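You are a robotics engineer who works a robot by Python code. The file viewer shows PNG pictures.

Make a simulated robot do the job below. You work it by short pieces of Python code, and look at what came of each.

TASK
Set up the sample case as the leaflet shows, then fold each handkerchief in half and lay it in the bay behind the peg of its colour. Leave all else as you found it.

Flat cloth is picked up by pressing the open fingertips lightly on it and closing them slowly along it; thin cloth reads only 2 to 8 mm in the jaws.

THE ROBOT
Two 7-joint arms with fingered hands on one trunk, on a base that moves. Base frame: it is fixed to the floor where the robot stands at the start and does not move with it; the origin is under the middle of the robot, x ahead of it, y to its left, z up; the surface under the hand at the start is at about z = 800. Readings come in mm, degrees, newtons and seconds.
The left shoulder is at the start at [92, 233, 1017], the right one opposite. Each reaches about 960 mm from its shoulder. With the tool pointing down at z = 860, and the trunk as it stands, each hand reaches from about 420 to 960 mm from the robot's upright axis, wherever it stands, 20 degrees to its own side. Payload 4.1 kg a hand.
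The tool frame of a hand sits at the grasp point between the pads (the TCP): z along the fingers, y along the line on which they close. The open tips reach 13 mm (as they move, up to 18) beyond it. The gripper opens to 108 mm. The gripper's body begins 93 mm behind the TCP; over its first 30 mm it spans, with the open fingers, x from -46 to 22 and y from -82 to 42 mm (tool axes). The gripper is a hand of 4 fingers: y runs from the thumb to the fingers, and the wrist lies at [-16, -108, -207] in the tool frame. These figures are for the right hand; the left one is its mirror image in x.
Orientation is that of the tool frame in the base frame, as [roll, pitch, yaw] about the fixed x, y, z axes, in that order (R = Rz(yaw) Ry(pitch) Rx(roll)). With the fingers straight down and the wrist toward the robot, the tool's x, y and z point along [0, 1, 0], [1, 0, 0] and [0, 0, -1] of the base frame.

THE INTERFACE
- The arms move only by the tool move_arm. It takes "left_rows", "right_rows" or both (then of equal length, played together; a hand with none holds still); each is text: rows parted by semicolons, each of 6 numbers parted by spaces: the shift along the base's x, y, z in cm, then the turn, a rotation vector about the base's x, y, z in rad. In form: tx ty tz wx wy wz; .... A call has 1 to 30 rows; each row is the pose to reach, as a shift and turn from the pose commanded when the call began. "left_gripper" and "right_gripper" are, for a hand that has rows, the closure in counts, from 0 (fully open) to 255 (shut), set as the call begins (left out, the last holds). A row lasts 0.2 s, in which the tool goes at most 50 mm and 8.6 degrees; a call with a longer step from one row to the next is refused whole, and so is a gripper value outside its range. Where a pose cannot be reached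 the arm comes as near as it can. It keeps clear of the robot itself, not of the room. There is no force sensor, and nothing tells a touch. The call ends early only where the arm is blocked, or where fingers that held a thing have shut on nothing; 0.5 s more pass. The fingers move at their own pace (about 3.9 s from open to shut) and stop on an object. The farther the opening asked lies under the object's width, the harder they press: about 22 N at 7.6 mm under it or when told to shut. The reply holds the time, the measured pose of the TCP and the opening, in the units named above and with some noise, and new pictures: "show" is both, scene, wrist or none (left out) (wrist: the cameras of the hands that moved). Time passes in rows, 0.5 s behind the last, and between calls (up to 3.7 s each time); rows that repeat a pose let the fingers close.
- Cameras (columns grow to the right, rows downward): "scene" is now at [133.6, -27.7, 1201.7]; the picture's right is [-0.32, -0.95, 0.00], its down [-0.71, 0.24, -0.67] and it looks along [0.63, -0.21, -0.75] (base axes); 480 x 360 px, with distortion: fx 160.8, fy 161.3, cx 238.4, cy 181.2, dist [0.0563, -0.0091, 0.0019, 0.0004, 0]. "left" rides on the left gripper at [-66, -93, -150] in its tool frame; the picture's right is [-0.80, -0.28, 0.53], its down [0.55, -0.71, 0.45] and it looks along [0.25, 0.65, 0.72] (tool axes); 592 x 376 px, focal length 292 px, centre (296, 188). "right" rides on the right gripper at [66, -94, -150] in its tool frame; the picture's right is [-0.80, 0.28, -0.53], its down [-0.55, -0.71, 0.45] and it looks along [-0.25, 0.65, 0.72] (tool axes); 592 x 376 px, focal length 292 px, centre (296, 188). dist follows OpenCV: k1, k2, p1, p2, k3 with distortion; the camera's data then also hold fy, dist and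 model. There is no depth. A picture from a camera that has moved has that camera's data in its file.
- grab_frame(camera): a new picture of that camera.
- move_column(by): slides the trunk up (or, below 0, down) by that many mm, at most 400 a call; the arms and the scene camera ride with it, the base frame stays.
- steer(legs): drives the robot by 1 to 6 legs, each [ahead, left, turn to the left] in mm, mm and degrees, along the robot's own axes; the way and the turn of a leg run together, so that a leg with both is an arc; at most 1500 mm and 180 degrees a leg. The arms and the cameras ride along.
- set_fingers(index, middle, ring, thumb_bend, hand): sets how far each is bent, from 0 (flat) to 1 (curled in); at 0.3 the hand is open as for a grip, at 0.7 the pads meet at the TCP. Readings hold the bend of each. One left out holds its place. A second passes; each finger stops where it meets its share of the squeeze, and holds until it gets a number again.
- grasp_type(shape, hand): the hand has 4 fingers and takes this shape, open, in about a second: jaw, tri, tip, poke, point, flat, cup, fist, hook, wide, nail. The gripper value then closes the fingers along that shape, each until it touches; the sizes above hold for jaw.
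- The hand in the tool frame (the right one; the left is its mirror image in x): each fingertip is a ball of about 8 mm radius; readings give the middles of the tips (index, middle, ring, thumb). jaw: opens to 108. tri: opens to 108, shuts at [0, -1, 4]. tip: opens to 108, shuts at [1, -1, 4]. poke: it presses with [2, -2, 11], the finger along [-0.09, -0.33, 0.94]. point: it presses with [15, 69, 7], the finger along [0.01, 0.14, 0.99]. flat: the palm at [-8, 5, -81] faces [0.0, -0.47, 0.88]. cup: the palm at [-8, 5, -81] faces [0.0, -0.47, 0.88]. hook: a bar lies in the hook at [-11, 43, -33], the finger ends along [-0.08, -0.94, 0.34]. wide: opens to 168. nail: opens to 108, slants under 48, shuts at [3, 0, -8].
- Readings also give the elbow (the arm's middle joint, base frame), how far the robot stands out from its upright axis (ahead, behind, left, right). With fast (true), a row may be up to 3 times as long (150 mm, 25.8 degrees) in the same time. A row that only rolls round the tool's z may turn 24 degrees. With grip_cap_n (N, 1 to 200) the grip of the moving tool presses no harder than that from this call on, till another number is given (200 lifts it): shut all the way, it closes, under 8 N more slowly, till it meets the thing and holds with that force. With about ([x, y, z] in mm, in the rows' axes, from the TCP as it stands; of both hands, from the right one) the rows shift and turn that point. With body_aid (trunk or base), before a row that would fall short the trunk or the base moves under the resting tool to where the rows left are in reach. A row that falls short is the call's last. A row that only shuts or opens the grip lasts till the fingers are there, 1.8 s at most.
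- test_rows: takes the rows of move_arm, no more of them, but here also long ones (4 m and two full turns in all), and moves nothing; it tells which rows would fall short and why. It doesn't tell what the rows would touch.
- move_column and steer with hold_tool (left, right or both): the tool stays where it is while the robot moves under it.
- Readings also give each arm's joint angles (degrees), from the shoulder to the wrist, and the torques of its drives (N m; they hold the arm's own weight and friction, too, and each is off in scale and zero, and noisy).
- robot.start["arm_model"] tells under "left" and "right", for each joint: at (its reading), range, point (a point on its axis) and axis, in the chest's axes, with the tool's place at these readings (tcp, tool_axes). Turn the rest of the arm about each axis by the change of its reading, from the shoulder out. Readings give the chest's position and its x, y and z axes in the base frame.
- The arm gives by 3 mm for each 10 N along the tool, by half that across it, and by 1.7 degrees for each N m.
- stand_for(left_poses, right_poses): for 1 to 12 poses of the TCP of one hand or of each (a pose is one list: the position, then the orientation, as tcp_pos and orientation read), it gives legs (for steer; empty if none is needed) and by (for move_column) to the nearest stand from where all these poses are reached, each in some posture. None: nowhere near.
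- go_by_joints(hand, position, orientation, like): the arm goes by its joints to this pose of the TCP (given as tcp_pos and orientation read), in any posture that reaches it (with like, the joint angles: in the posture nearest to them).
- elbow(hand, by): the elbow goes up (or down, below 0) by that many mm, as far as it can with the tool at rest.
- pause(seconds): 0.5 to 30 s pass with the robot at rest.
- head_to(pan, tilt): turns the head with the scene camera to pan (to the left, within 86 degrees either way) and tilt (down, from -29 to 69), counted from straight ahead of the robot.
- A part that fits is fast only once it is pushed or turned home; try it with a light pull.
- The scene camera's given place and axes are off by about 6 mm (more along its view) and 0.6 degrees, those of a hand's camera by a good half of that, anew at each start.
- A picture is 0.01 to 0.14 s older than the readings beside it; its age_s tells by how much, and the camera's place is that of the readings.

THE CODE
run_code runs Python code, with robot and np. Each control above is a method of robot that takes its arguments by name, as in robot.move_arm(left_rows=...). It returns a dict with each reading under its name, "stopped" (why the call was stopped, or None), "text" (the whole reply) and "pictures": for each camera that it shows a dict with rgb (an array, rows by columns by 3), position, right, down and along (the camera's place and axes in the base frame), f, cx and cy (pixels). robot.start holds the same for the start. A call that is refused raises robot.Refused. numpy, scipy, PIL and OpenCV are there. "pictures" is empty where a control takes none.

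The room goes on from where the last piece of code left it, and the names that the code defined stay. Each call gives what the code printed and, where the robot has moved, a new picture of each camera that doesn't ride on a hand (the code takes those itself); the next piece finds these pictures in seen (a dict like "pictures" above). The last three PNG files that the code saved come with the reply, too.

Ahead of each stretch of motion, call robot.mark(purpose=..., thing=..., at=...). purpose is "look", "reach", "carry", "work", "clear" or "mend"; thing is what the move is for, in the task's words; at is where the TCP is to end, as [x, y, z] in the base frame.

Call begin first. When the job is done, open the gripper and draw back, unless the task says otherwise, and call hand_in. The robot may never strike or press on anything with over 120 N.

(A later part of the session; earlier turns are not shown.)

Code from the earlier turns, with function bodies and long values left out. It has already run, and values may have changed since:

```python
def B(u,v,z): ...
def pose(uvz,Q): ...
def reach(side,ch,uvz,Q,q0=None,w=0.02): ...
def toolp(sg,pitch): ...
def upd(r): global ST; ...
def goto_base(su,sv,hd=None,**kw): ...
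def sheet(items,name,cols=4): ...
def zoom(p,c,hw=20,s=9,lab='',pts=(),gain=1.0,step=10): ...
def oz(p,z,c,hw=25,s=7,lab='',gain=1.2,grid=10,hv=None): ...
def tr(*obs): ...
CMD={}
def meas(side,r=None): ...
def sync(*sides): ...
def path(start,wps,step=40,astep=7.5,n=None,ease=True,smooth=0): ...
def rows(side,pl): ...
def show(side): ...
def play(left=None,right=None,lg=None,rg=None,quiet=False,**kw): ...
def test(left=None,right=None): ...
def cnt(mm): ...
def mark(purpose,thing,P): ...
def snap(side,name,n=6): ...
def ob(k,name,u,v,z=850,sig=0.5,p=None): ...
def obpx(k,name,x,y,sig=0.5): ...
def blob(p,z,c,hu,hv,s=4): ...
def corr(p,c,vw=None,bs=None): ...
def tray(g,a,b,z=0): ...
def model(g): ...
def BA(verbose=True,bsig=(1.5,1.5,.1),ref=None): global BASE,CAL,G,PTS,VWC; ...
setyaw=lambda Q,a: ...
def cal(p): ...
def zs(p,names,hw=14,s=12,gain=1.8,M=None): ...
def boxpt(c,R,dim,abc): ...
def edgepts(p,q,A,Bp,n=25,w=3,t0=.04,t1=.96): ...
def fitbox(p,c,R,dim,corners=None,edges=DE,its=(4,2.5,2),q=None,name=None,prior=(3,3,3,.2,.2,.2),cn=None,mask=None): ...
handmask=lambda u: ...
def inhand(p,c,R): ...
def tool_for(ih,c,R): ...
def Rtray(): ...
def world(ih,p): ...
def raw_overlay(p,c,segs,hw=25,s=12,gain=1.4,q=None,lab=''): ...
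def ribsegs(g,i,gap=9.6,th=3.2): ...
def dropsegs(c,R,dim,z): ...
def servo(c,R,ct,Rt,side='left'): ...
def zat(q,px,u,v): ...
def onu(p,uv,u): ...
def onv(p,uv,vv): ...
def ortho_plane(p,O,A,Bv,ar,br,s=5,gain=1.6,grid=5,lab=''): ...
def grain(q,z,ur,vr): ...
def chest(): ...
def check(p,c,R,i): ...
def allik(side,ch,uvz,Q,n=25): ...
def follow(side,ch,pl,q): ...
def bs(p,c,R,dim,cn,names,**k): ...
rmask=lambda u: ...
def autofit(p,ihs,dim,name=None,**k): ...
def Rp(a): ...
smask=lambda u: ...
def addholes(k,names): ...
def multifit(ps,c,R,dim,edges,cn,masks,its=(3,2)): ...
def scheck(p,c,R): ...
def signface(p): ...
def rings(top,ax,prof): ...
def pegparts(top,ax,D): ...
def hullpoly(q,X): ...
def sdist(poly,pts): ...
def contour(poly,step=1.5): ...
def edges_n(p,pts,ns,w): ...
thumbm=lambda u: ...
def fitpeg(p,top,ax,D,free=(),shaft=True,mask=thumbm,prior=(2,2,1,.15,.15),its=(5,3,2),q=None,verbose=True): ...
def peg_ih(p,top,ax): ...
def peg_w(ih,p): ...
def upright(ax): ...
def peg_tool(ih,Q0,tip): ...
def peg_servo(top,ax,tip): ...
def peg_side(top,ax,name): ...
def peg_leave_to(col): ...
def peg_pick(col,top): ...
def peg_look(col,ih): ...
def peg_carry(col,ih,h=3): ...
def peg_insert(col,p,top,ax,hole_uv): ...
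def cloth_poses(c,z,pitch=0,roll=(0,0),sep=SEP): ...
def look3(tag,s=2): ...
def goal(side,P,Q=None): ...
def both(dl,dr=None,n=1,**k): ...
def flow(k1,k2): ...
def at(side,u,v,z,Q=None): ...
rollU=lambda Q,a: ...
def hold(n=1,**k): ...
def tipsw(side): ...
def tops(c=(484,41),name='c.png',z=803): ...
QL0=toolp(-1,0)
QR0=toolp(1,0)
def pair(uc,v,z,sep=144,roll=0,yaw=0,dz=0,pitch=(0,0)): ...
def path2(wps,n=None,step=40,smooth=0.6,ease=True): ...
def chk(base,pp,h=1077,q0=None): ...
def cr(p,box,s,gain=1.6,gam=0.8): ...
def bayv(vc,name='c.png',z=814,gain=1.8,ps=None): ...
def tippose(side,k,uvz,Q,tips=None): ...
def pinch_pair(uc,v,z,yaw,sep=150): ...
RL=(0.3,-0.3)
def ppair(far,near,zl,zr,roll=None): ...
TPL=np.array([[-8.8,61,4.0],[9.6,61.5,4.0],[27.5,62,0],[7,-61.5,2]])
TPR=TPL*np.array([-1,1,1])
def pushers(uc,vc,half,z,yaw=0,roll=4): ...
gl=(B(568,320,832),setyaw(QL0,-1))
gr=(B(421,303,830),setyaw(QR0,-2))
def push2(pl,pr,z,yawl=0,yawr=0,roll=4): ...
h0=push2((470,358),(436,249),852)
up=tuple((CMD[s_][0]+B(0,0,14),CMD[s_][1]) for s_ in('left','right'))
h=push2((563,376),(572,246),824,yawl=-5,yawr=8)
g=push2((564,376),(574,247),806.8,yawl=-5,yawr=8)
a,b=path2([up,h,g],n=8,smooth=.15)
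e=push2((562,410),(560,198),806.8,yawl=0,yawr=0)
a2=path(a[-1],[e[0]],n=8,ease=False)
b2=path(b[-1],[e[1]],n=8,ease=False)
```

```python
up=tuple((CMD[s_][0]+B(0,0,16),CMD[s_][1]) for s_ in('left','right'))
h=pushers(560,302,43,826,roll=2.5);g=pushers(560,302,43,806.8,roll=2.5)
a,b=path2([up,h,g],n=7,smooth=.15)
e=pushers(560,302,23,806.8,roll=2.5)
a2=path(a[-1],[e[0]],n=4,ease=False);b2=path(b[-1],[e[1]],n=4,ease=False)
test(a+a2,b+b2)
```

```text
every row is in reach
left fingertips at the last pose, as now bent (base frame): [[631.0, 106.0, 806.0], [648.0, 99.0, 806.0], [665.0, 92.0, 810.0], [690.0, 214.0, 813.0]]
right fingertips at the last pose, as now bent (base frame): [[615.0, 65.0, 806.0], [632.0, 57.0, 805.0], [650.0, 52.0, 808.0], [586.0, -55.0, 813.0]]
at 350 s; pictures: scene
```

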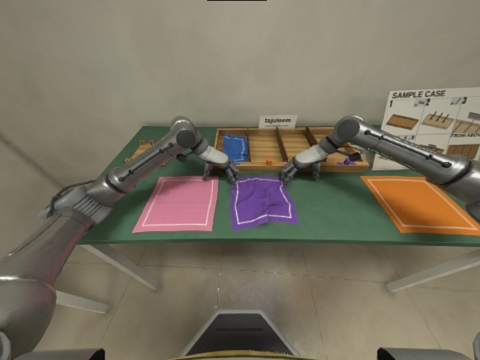

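```python
e=pushers(560,302,(24,26),806.8,roll=2.5)
a2=path(a[-1],[e[0]],n=4,ease=False);b2=path(b[-1],[e[1]],n=4,ease=False)
mark('reach','purple handkerchief',g[0][0])
r_=play(left=a,right=b);print(tipsw('left'),tipsw('right'))
mark('work','purple handkerchief',e[0][0])
r_=play(left=a2,right=b2);print(tipsw('left'),tipsw('right'))
l,r,s=look3('p17');tops((486,310),z=802)
```

```text
left uvz [560.  406.  814.9] err [0.2 0.2 1.4] rot [-0.5 -0.1  0.3] open 105.7 q [53.6, 32.8, -41.6, 107.8, 78.4, -81.3, -18.8]
right uvz [560.1 200.  815. ] err [0.3 1.8 1.5] rot [ 0.2 -0.2 -0.1] open 102.6 q [53.7, 59.4, -46.8, 110.2, 99.0, -70.2, -35.4]
["left joints allow a turn about the tool's z of: [170.0, -100.0]", "right joints allow a turn about the tool's z of: [170.0, -160.0]"]
[[551.3 345.  808.9]
 [569.8 344.9 809.1]
 [587.9 344.4 813. ]
 [566.4 467.2 815.5]] [[551.4 261.9 809.4]
 [569.3 261.1 809.1]
 [588.7 261.2 811.6]
 [567.4 138.7 814.9]]
left uvz [560.4 388.  814.6] err [0.6 1.2 1.1] rot [-0.6 -0.1  0.3] open 105.4 q [54.6, 30.9, -42.6, 106.7, 77.3, -80.9, -17.7]
right uvz [560.4 216.2 815.6] err [0.6 1.  2.1] rot [ 0.5 -0.4 -0.2] open 103.5 q [54.4, 57.9, -47.3, 110.7, 97.6, -69.7, -33.4]
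["left joints allow a turn about the tool's z of: [170.0, -100.0]", "right joints allow a turn about the tool's z of: [170.0, -160.0]"]
[[551.7 327.  808.7]
 [570.9 326.  808.8]
 [588.3 326.5 812.8]
 [566.8 449.2 815.1]] [[551.8 278.1 810.3]
 [570.4 276.4 809. ]
 [589.2 277.3 812.7]
 [567.6 154.9 815.2]]
at 354 s; pictures: scene, a.png, b.png, c.png
```

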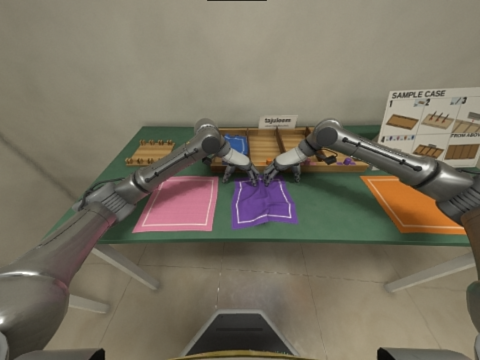

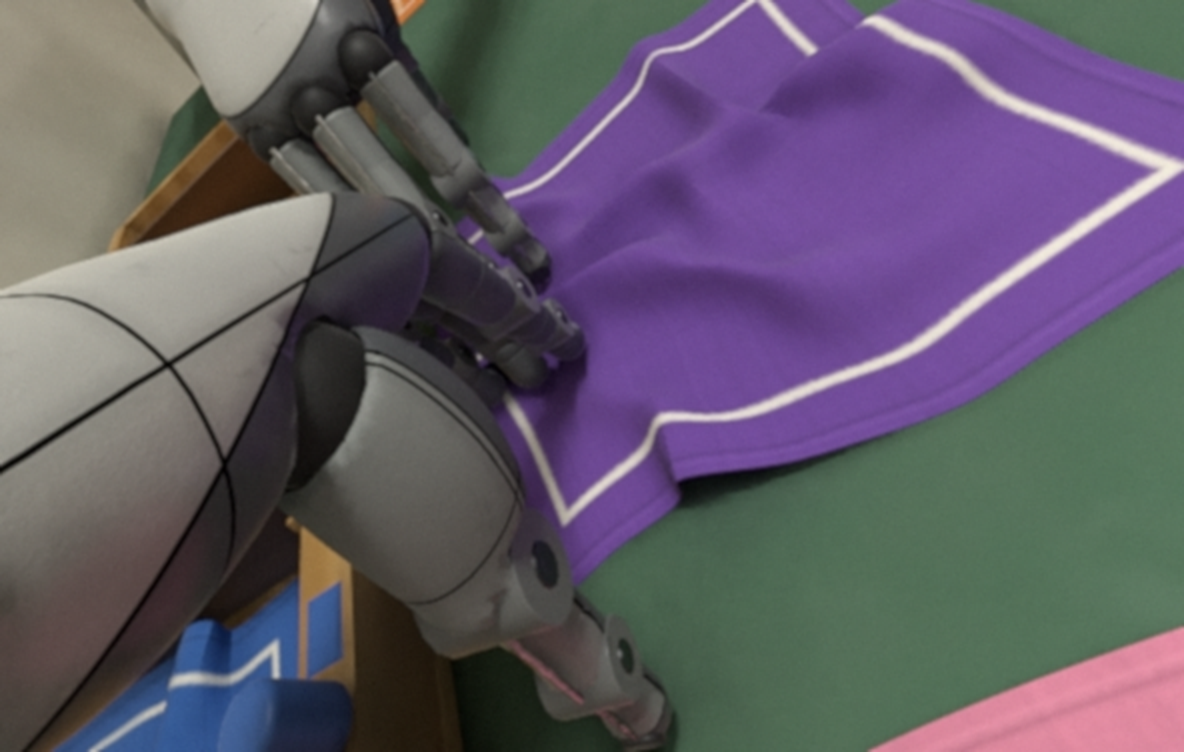

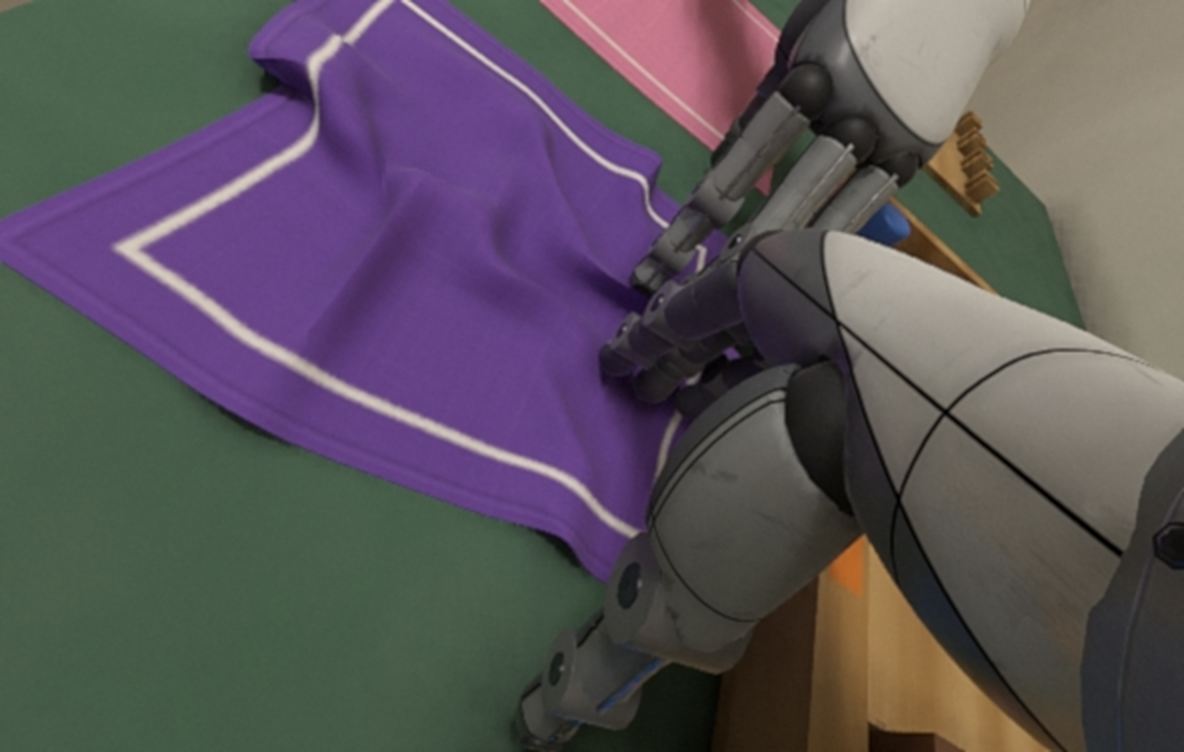

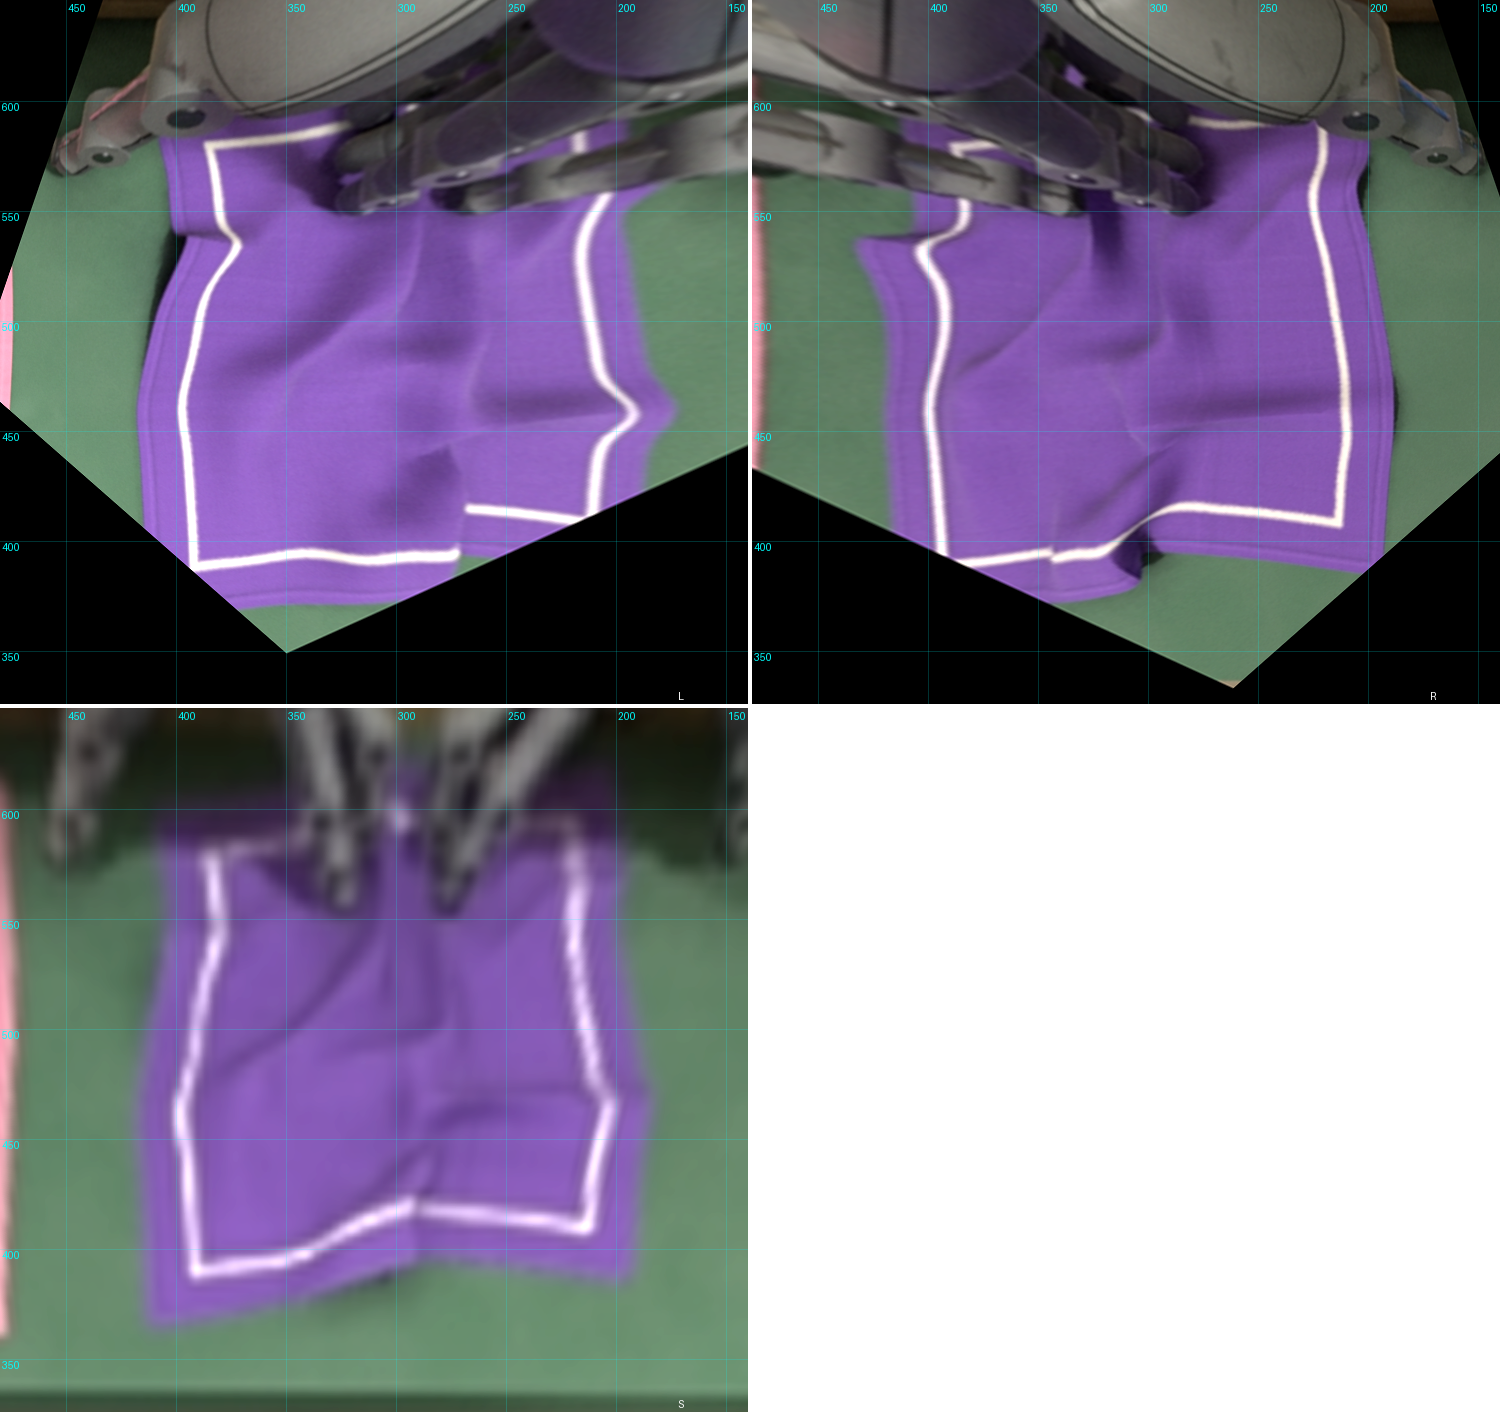

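```python
up=pushers(552,302,(33,35),826,roll=2.5)
h=pushers(442,301,(44,46),828,roll=2.5);g=pushers(438,301,(43,45),806.8,roll=2.5)
a,b=path2([up,h,g],n=8,smooth=.15)
e=pushers(438,301,(25,27),806.8,roll=2.5)
a2=path(a[-1],[e[0]],n=4,ease=False);b2=path(b[-1],[e[1]],n=4,ease=False)
test(a+a2,b+b2)
mark('reach','purple handkerchief',g[0][0])
r_=play(left=a,right=b);print(tipsw('left'),tipsw('right'))
mark('work','purple handkerchief',e[0][0])
r_=play(left=a2,right=b2);print(tipsw('left'),tipsw('right'))
l,r,s=look3('p18');tops((486,310),z=802)
```

```text
every row is in reach
left fingertips at the last pose, as now bent (base frame): [[518.0, 151.0, 806.0], [535.0, 143.0, 806.0], [552.0, 136.0, 810.0], [576.0, 259.0, 813.0]]
right fingertips at the last pose, as now bent (base frame): [[500.0, 104.0, 806.0], [518.0, 98.0, 804.0], [534.0, 91.0, 808.0], [471.0, -16.0, 813.0]]
left uvz [438.3 405.1 814.3] err [0.5 0.3 0.8] rot [-0.5 -0.1  0.3] open 105.1 q [45.8, 36.1, -43.4, 131.4, 71.8, -83.1, -2.7]
right uvz [438.3 197.2 814.8] err [0.5 2.  1.3] rot [ 0.3 -0.3 -0.2] open 102.9 q [44.5, 71.1, -44.9, 134.5, 94.7, -62.5, -23.7]
["left joints allow a turn about the tool's z of: [200.0, -140.0]", "right joints allow a turn about the tool's z of: [30.0, -190.0]"]
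[[429.7 344.1 808.3]
 [448.9 343.1 808.3]
 [466.3 343.6 812.4]
 [444.7 466.3 814.9]] [[429.7 259.1 809.3]
 [448.8 259.2 808.8]
 [467.1 258.3 811.6]
 [445.5 135.9 814.6]]
left uvz [438.  387.5 815. ] err [0.2 0.7 1.5] rot [-0.6 -0.1  0.3] open 105.7 q [47.0, 33.9, -44.7, 130.4, 70.4, -83.2, -1.4]
right uvz [438.5 213.4 815.6] err [0.7 0.2 2.1] rot [ 0.5 -0.3 -0.3] open 102.6 q [45.6, 68.8, -45.8, 134.9, 92.6, -63.0, -20.8]
["left joints allow a turn about the tool's z of: [200.0, -70.0]", "right joints allow a turn about the tool's z of: [30.0, -190.0]"]
[[429.4 326.5 809.1]
 [447.3 326.8 807.8]
 [465.9 326.  813.2]
 [444.4 448.8 815.5]] [[430.  275.3 810.3]
 [447.7 271.8 807.9]
 [466.5 275.4 812. ]
 [445.6 152.1 815.2]]
at 358 s; pictures: scene, a.png, b.png, c.png
```

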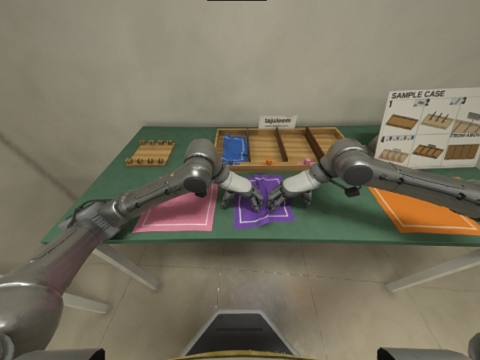

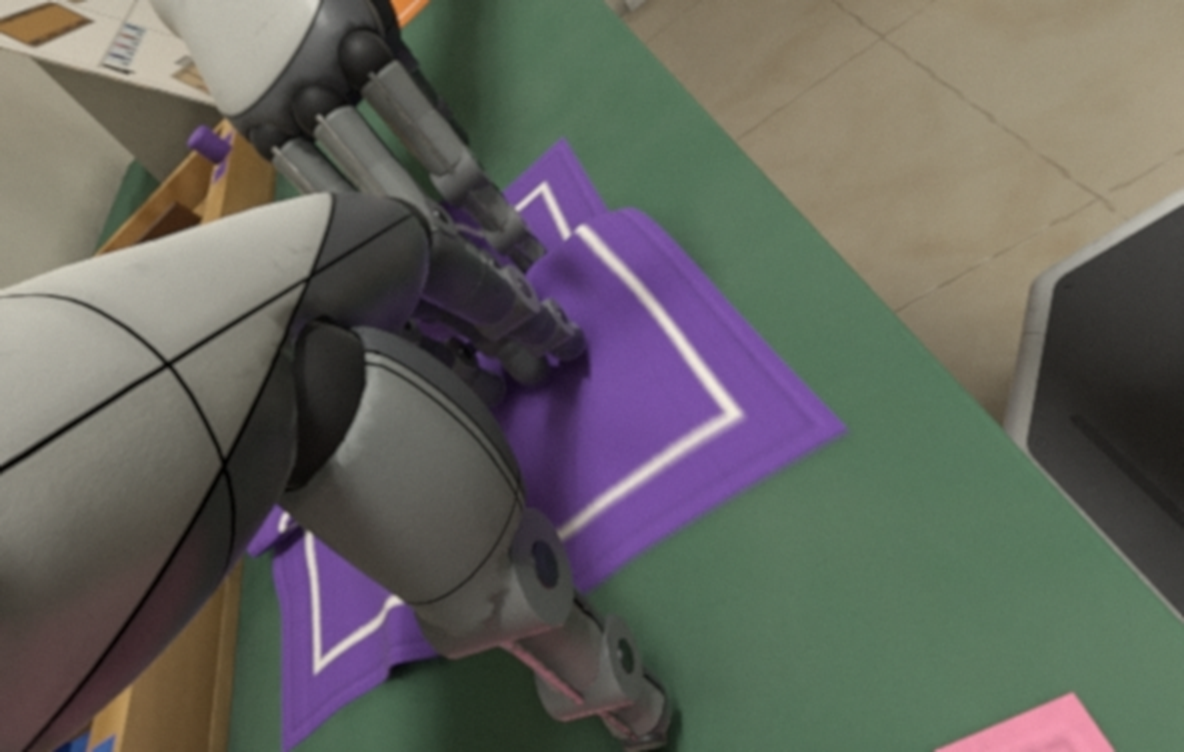

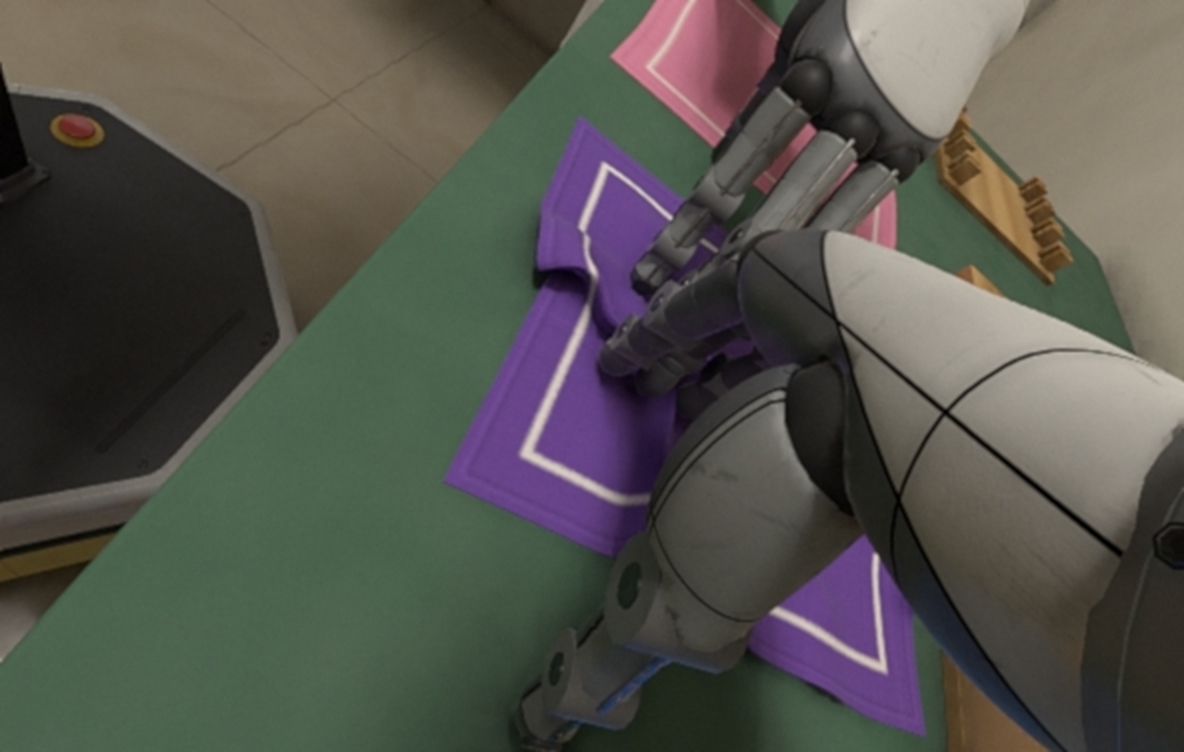

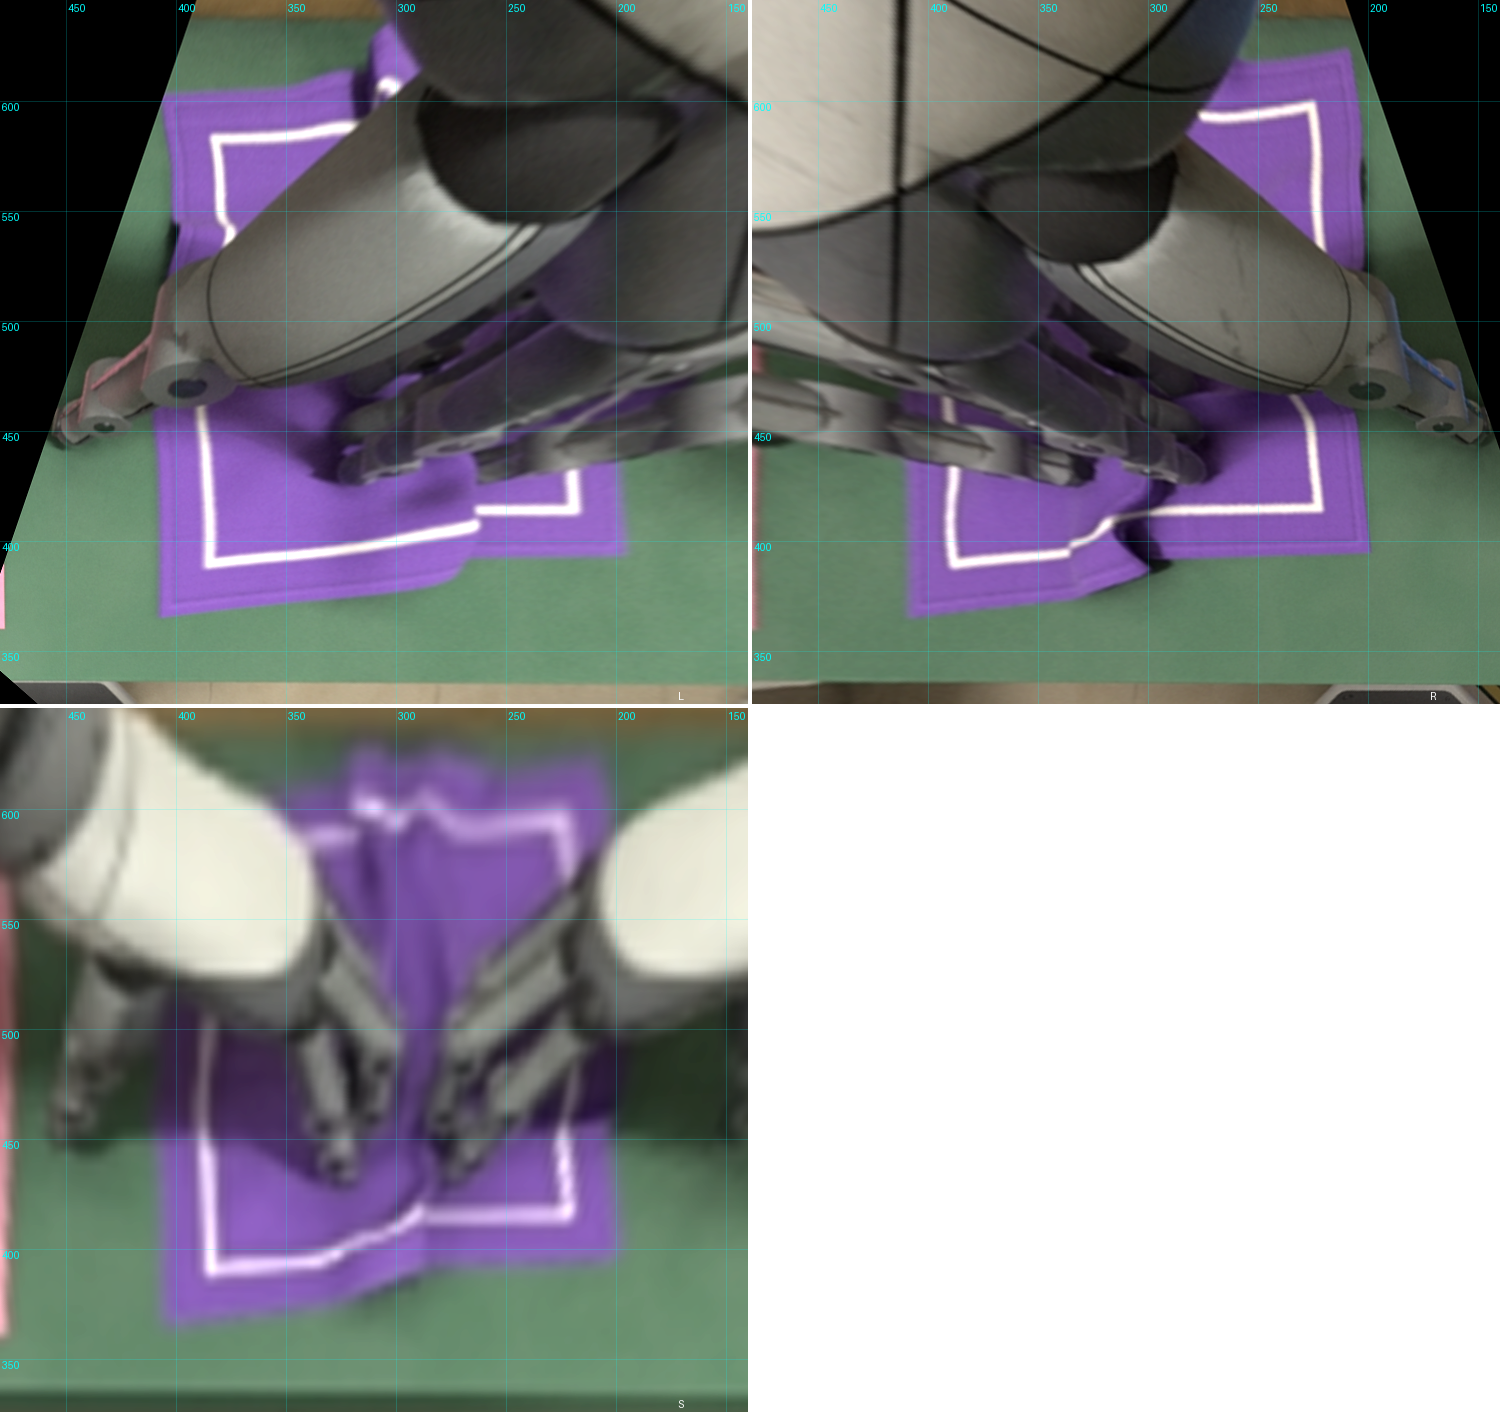

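```python
import inspect
l,r,s=look3('p0')
tops((490,300))
```

```text
at 358 s; pictures: a.png, b.png, c.png
```

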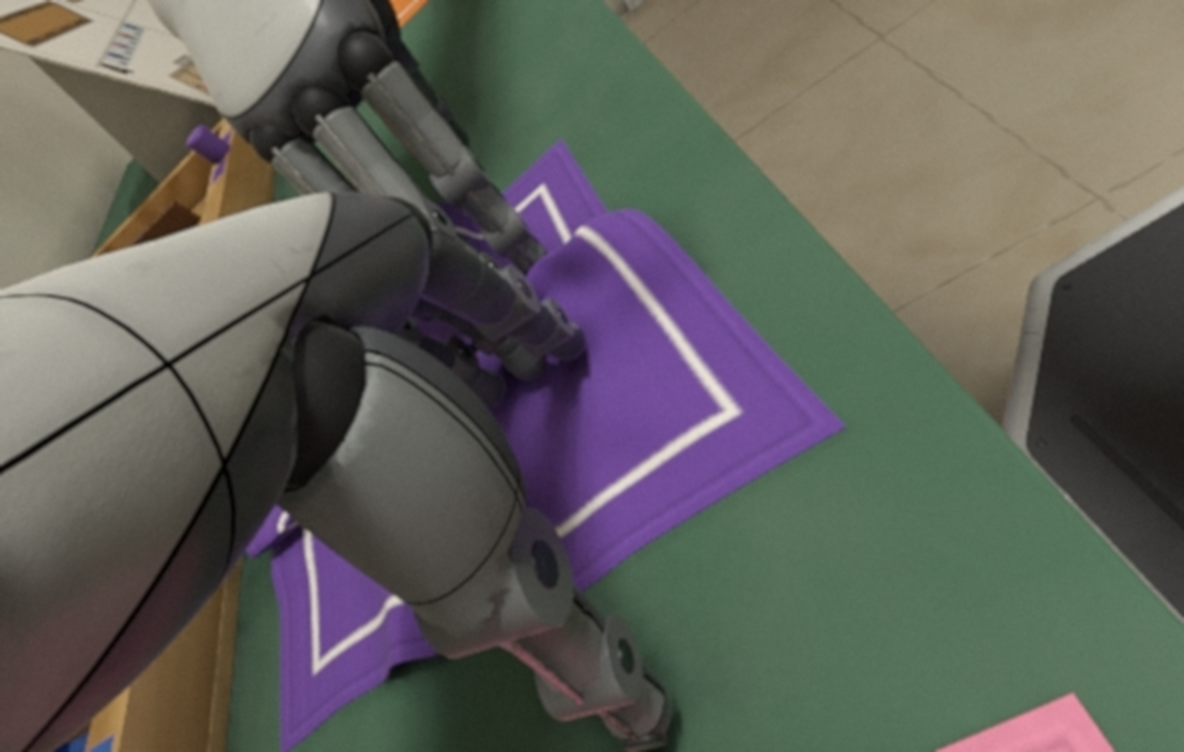

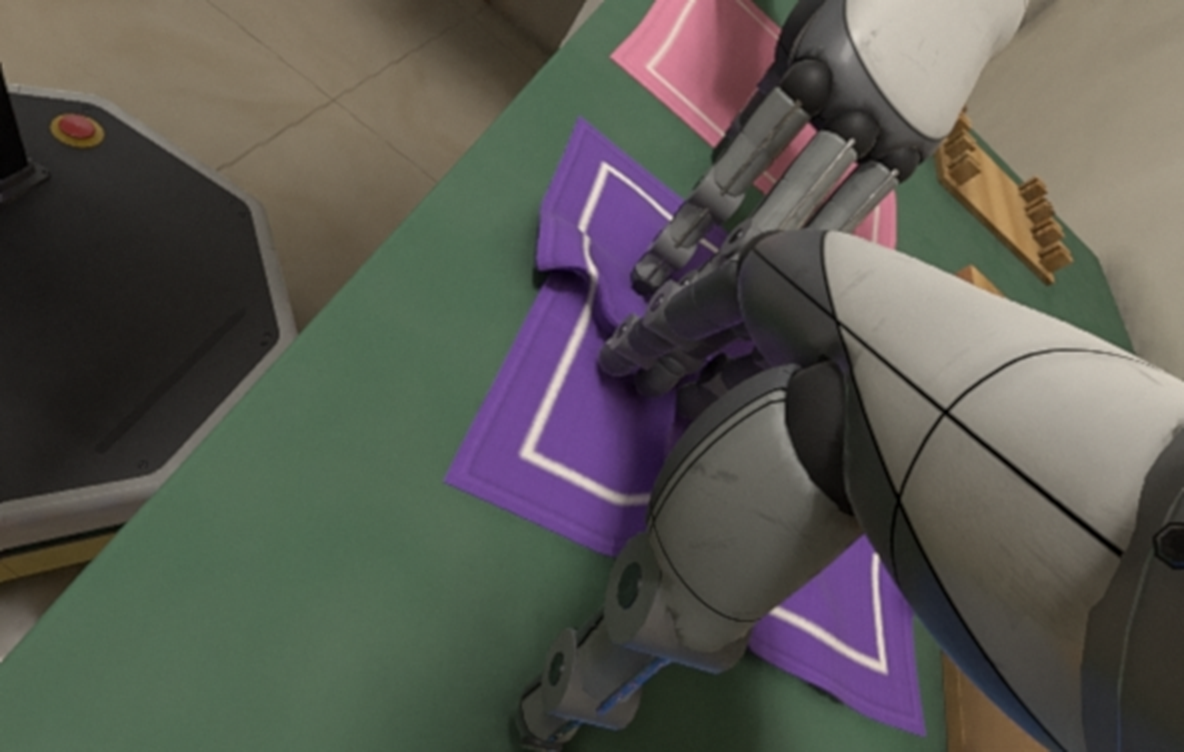

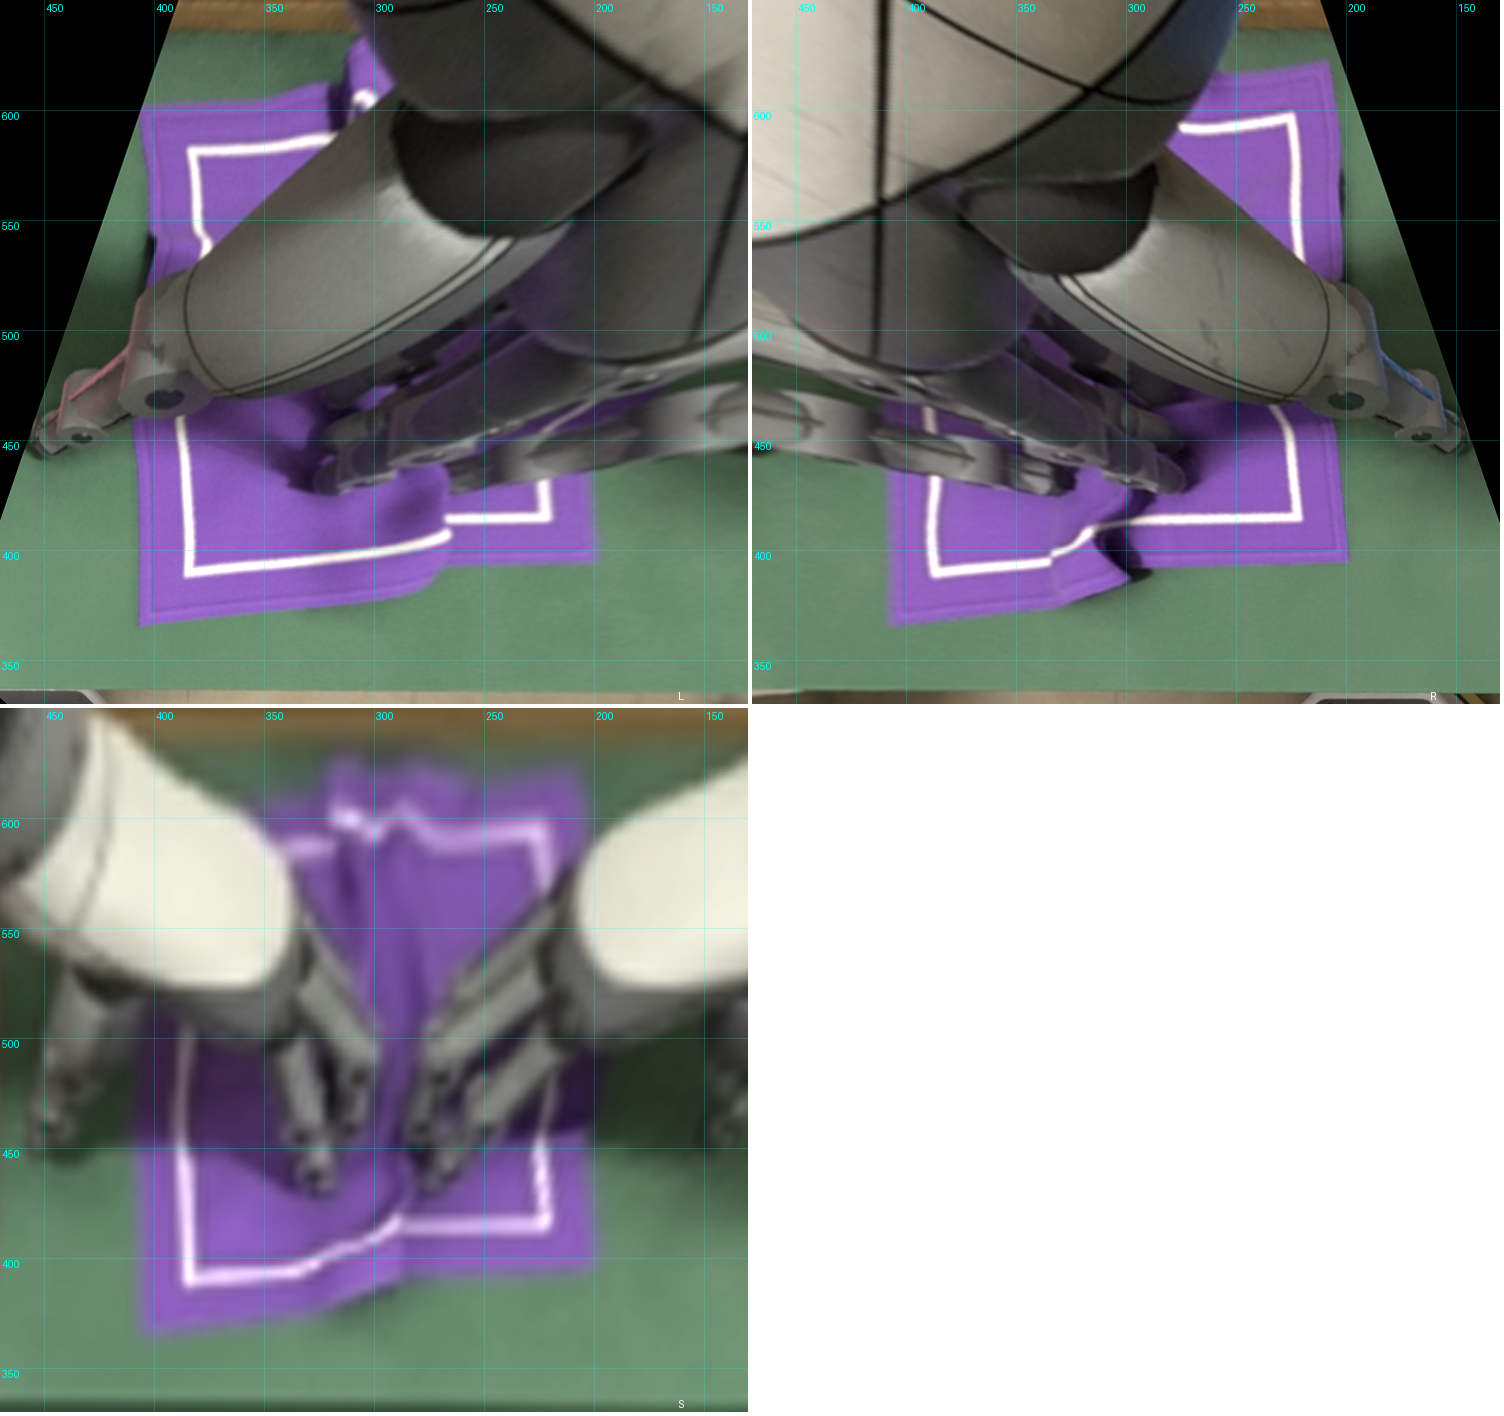

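```python
print(RL)
PL,QL=CMD['left'];PR,QR=CMD['right']
pp=ppair((562,301),(434,298),845,845,roll=(0,0))
mark('reach','purple handkerchief',pp[0][0]-[0,0,28])
w=[((PL+B(0,4,20),QL),(PR+B(0,-4,20),QR)),
   ((B(490,385,862),QL0),(B(434,215,862),QR0)),
   ((B(555,345,865),QL0),(B(434,250,865),QR0)),
   pp]
a,b=path2(w,step=35)
print(len(a))
play(left=a[:3],right=b[:3])
play(left=a[3:],right=b[3:],lg=cnt(56),rg=cnt(56))
l,r,s=look3('p1')
tops((490,300))
```

```text
(0.3, -0.3)
8
left uvz [489.4 383.1 858.6] err [ 0.8  0.2 -0.4] rot [0.1 0.  0.1] open 105.7 q [53.0, 33.1, -39.8, 122.2, 77.7, -83.8, -5.8]
right uvz [435.  222.9 857.3] err [ 0.4  1.5 -0.8] rot [-0.4 -0.1 -0.1] open 103.5 q [48.9, 70.2, -42.4, 136.4, 98.1, -63.9, -18.5]
["left joints allow a turn about the tool's z of: [180.0, -150.0]", "right joints allow a turn about the tool's z of: [20.0, -190.0]"]
left uvz [562.9 301.  844.4] err [ 0.9  0.  -0.6] rot [0.2 0.1 0.2] open 55.8 q [61.0, 22.0, -44.8, 101.2, 73.9, -79.7, -11.4]
right uvz [434.1 299.1 844. ] err [ 0.1  1.1 -1. ] rot [-0.3 -0.1 -0. ] open 58.0 q [53.4, 58.2, -48.9, 136.1, 87.6, -65.7, -8.5]
["left joints allow a turn about the tool's z of: [150.0, -70.0]", "right joints allow a turn about the tool's z of: [30.0, -80.0]"]
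at 360 s; pictures: scene, a.png, b.png, c.png
```

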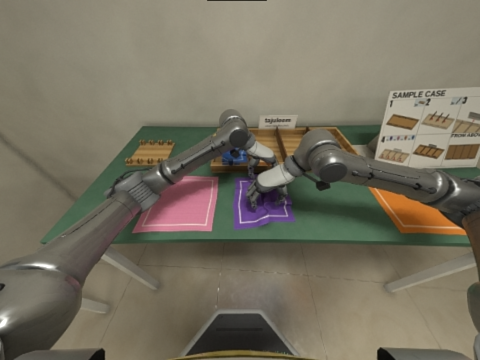

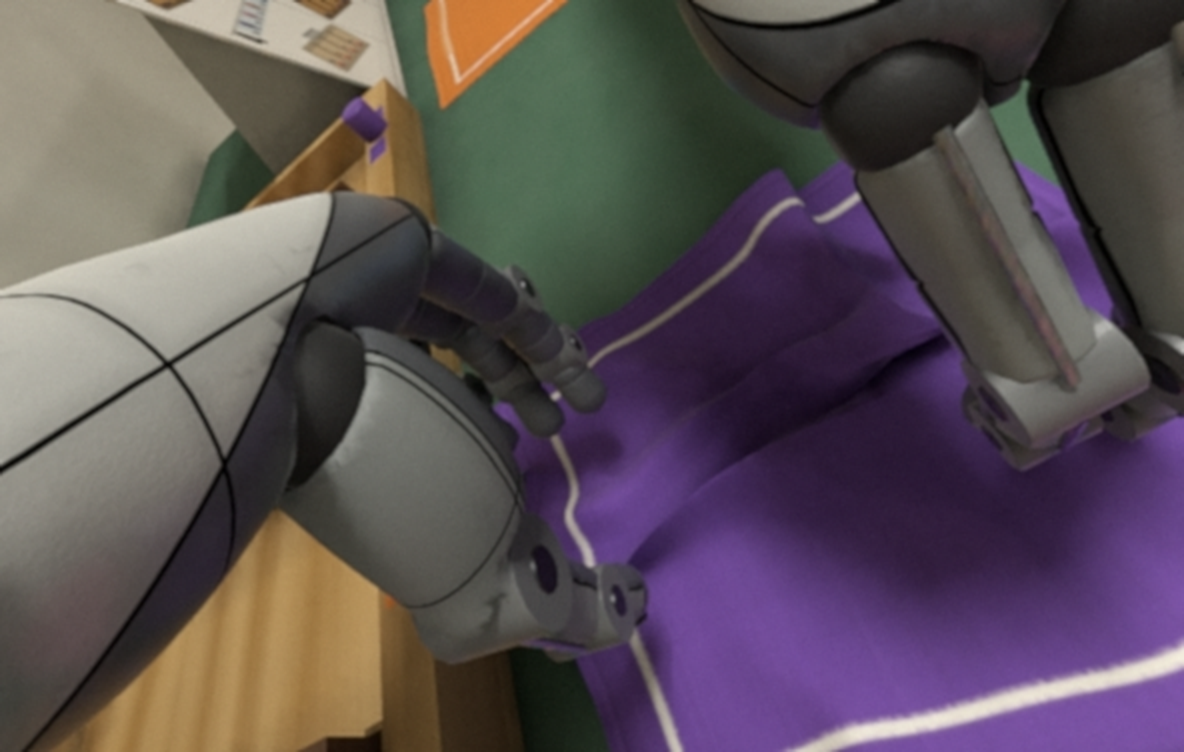

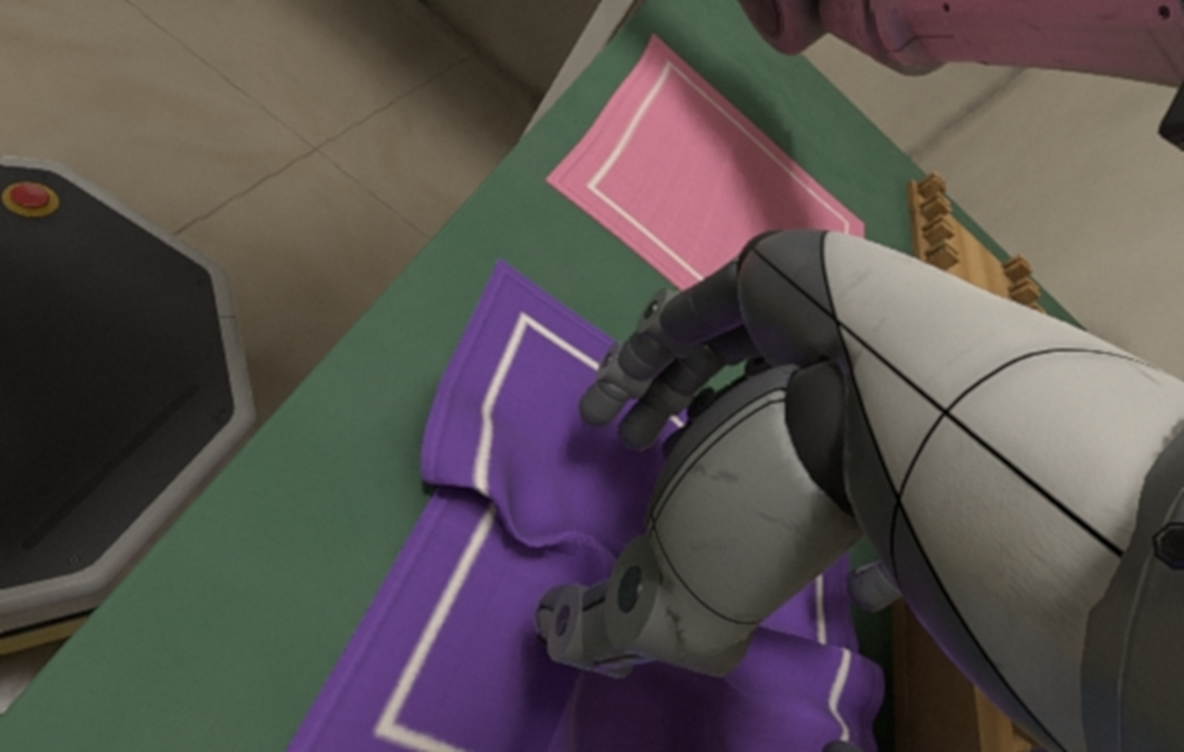

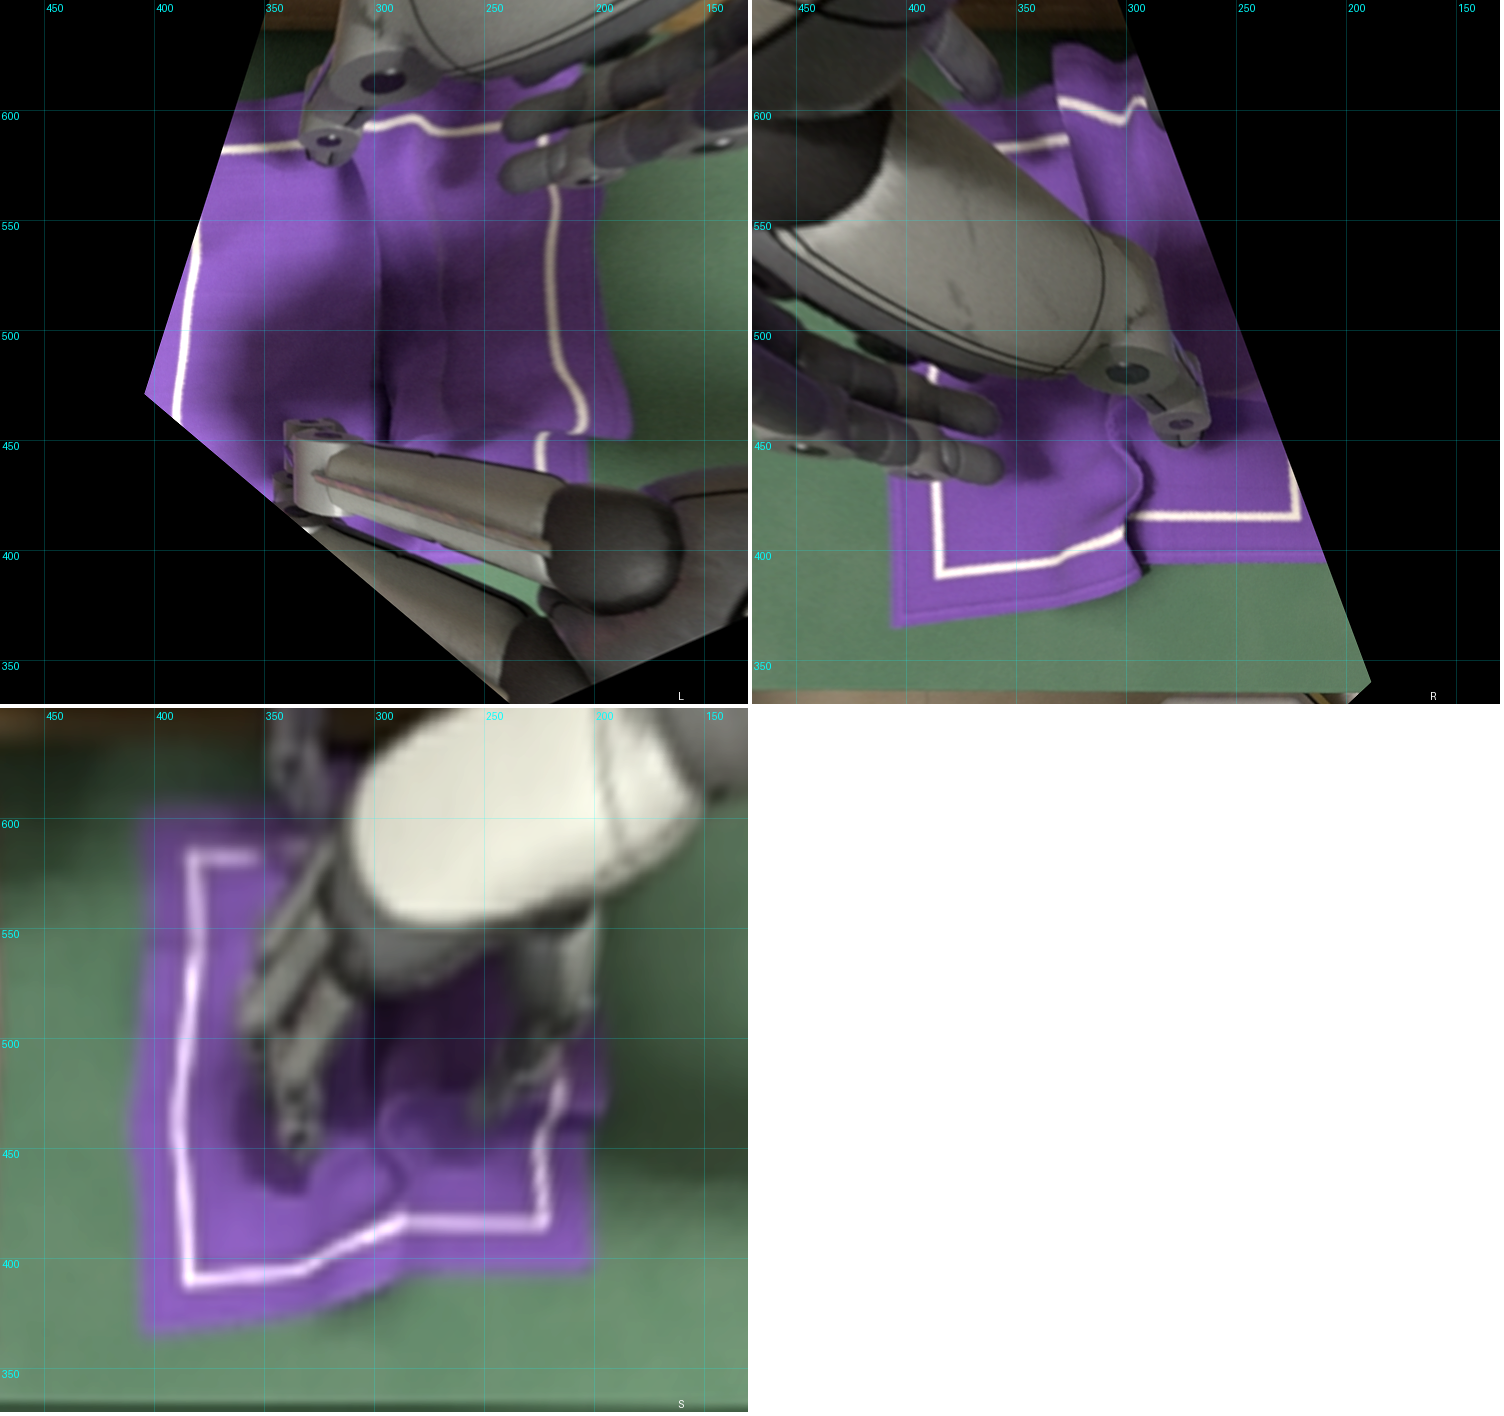

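```python
pp=ppair((560,299),(432,297),815.5,815.5)
a,b=path2([pp],n=3)
play(left=a,right=b)
print(tipsw('left').round(1),tipsw('right').round(1))
l,r,s=look3('p2')
tops((490,300))
```

```text
left uvz [560.4 298.6 814.5] err [ 0.4 -0.4 -1. ] rot [-0.1  0.1  0.1] open 55.5 q [58.7, 21.3, -46.6, 100.5, 72.1, -77.8, -13.2]
right uvz [432.2 298.4 814.6] err [ 0.2  1.4 -0.9] rot [ 0.1  0.1 -0.1] open 56.7 q [50.3, 57.5, -51.0, 135.8, 83.3, -64.2, -9.2]
["left joints allow a turn about the tool's z of: [140.0, -70.0]", "right joints allow a turn about the tool's z of: [30.0, -80.0]"]
[[552.2 263.9 808.8]
 [570.9 262.9 810.9]
 [589.  262.1 814.4]
 [563.1 335.3 811.4]] [[423.9 333.3 811. ]
 [442.2 334.1 810.3]
 [457.6 335.7 813.4]
 [436.6 261.9 811.7]]
at 361 s; pictures: scene, a.png, b.png, c.png
```

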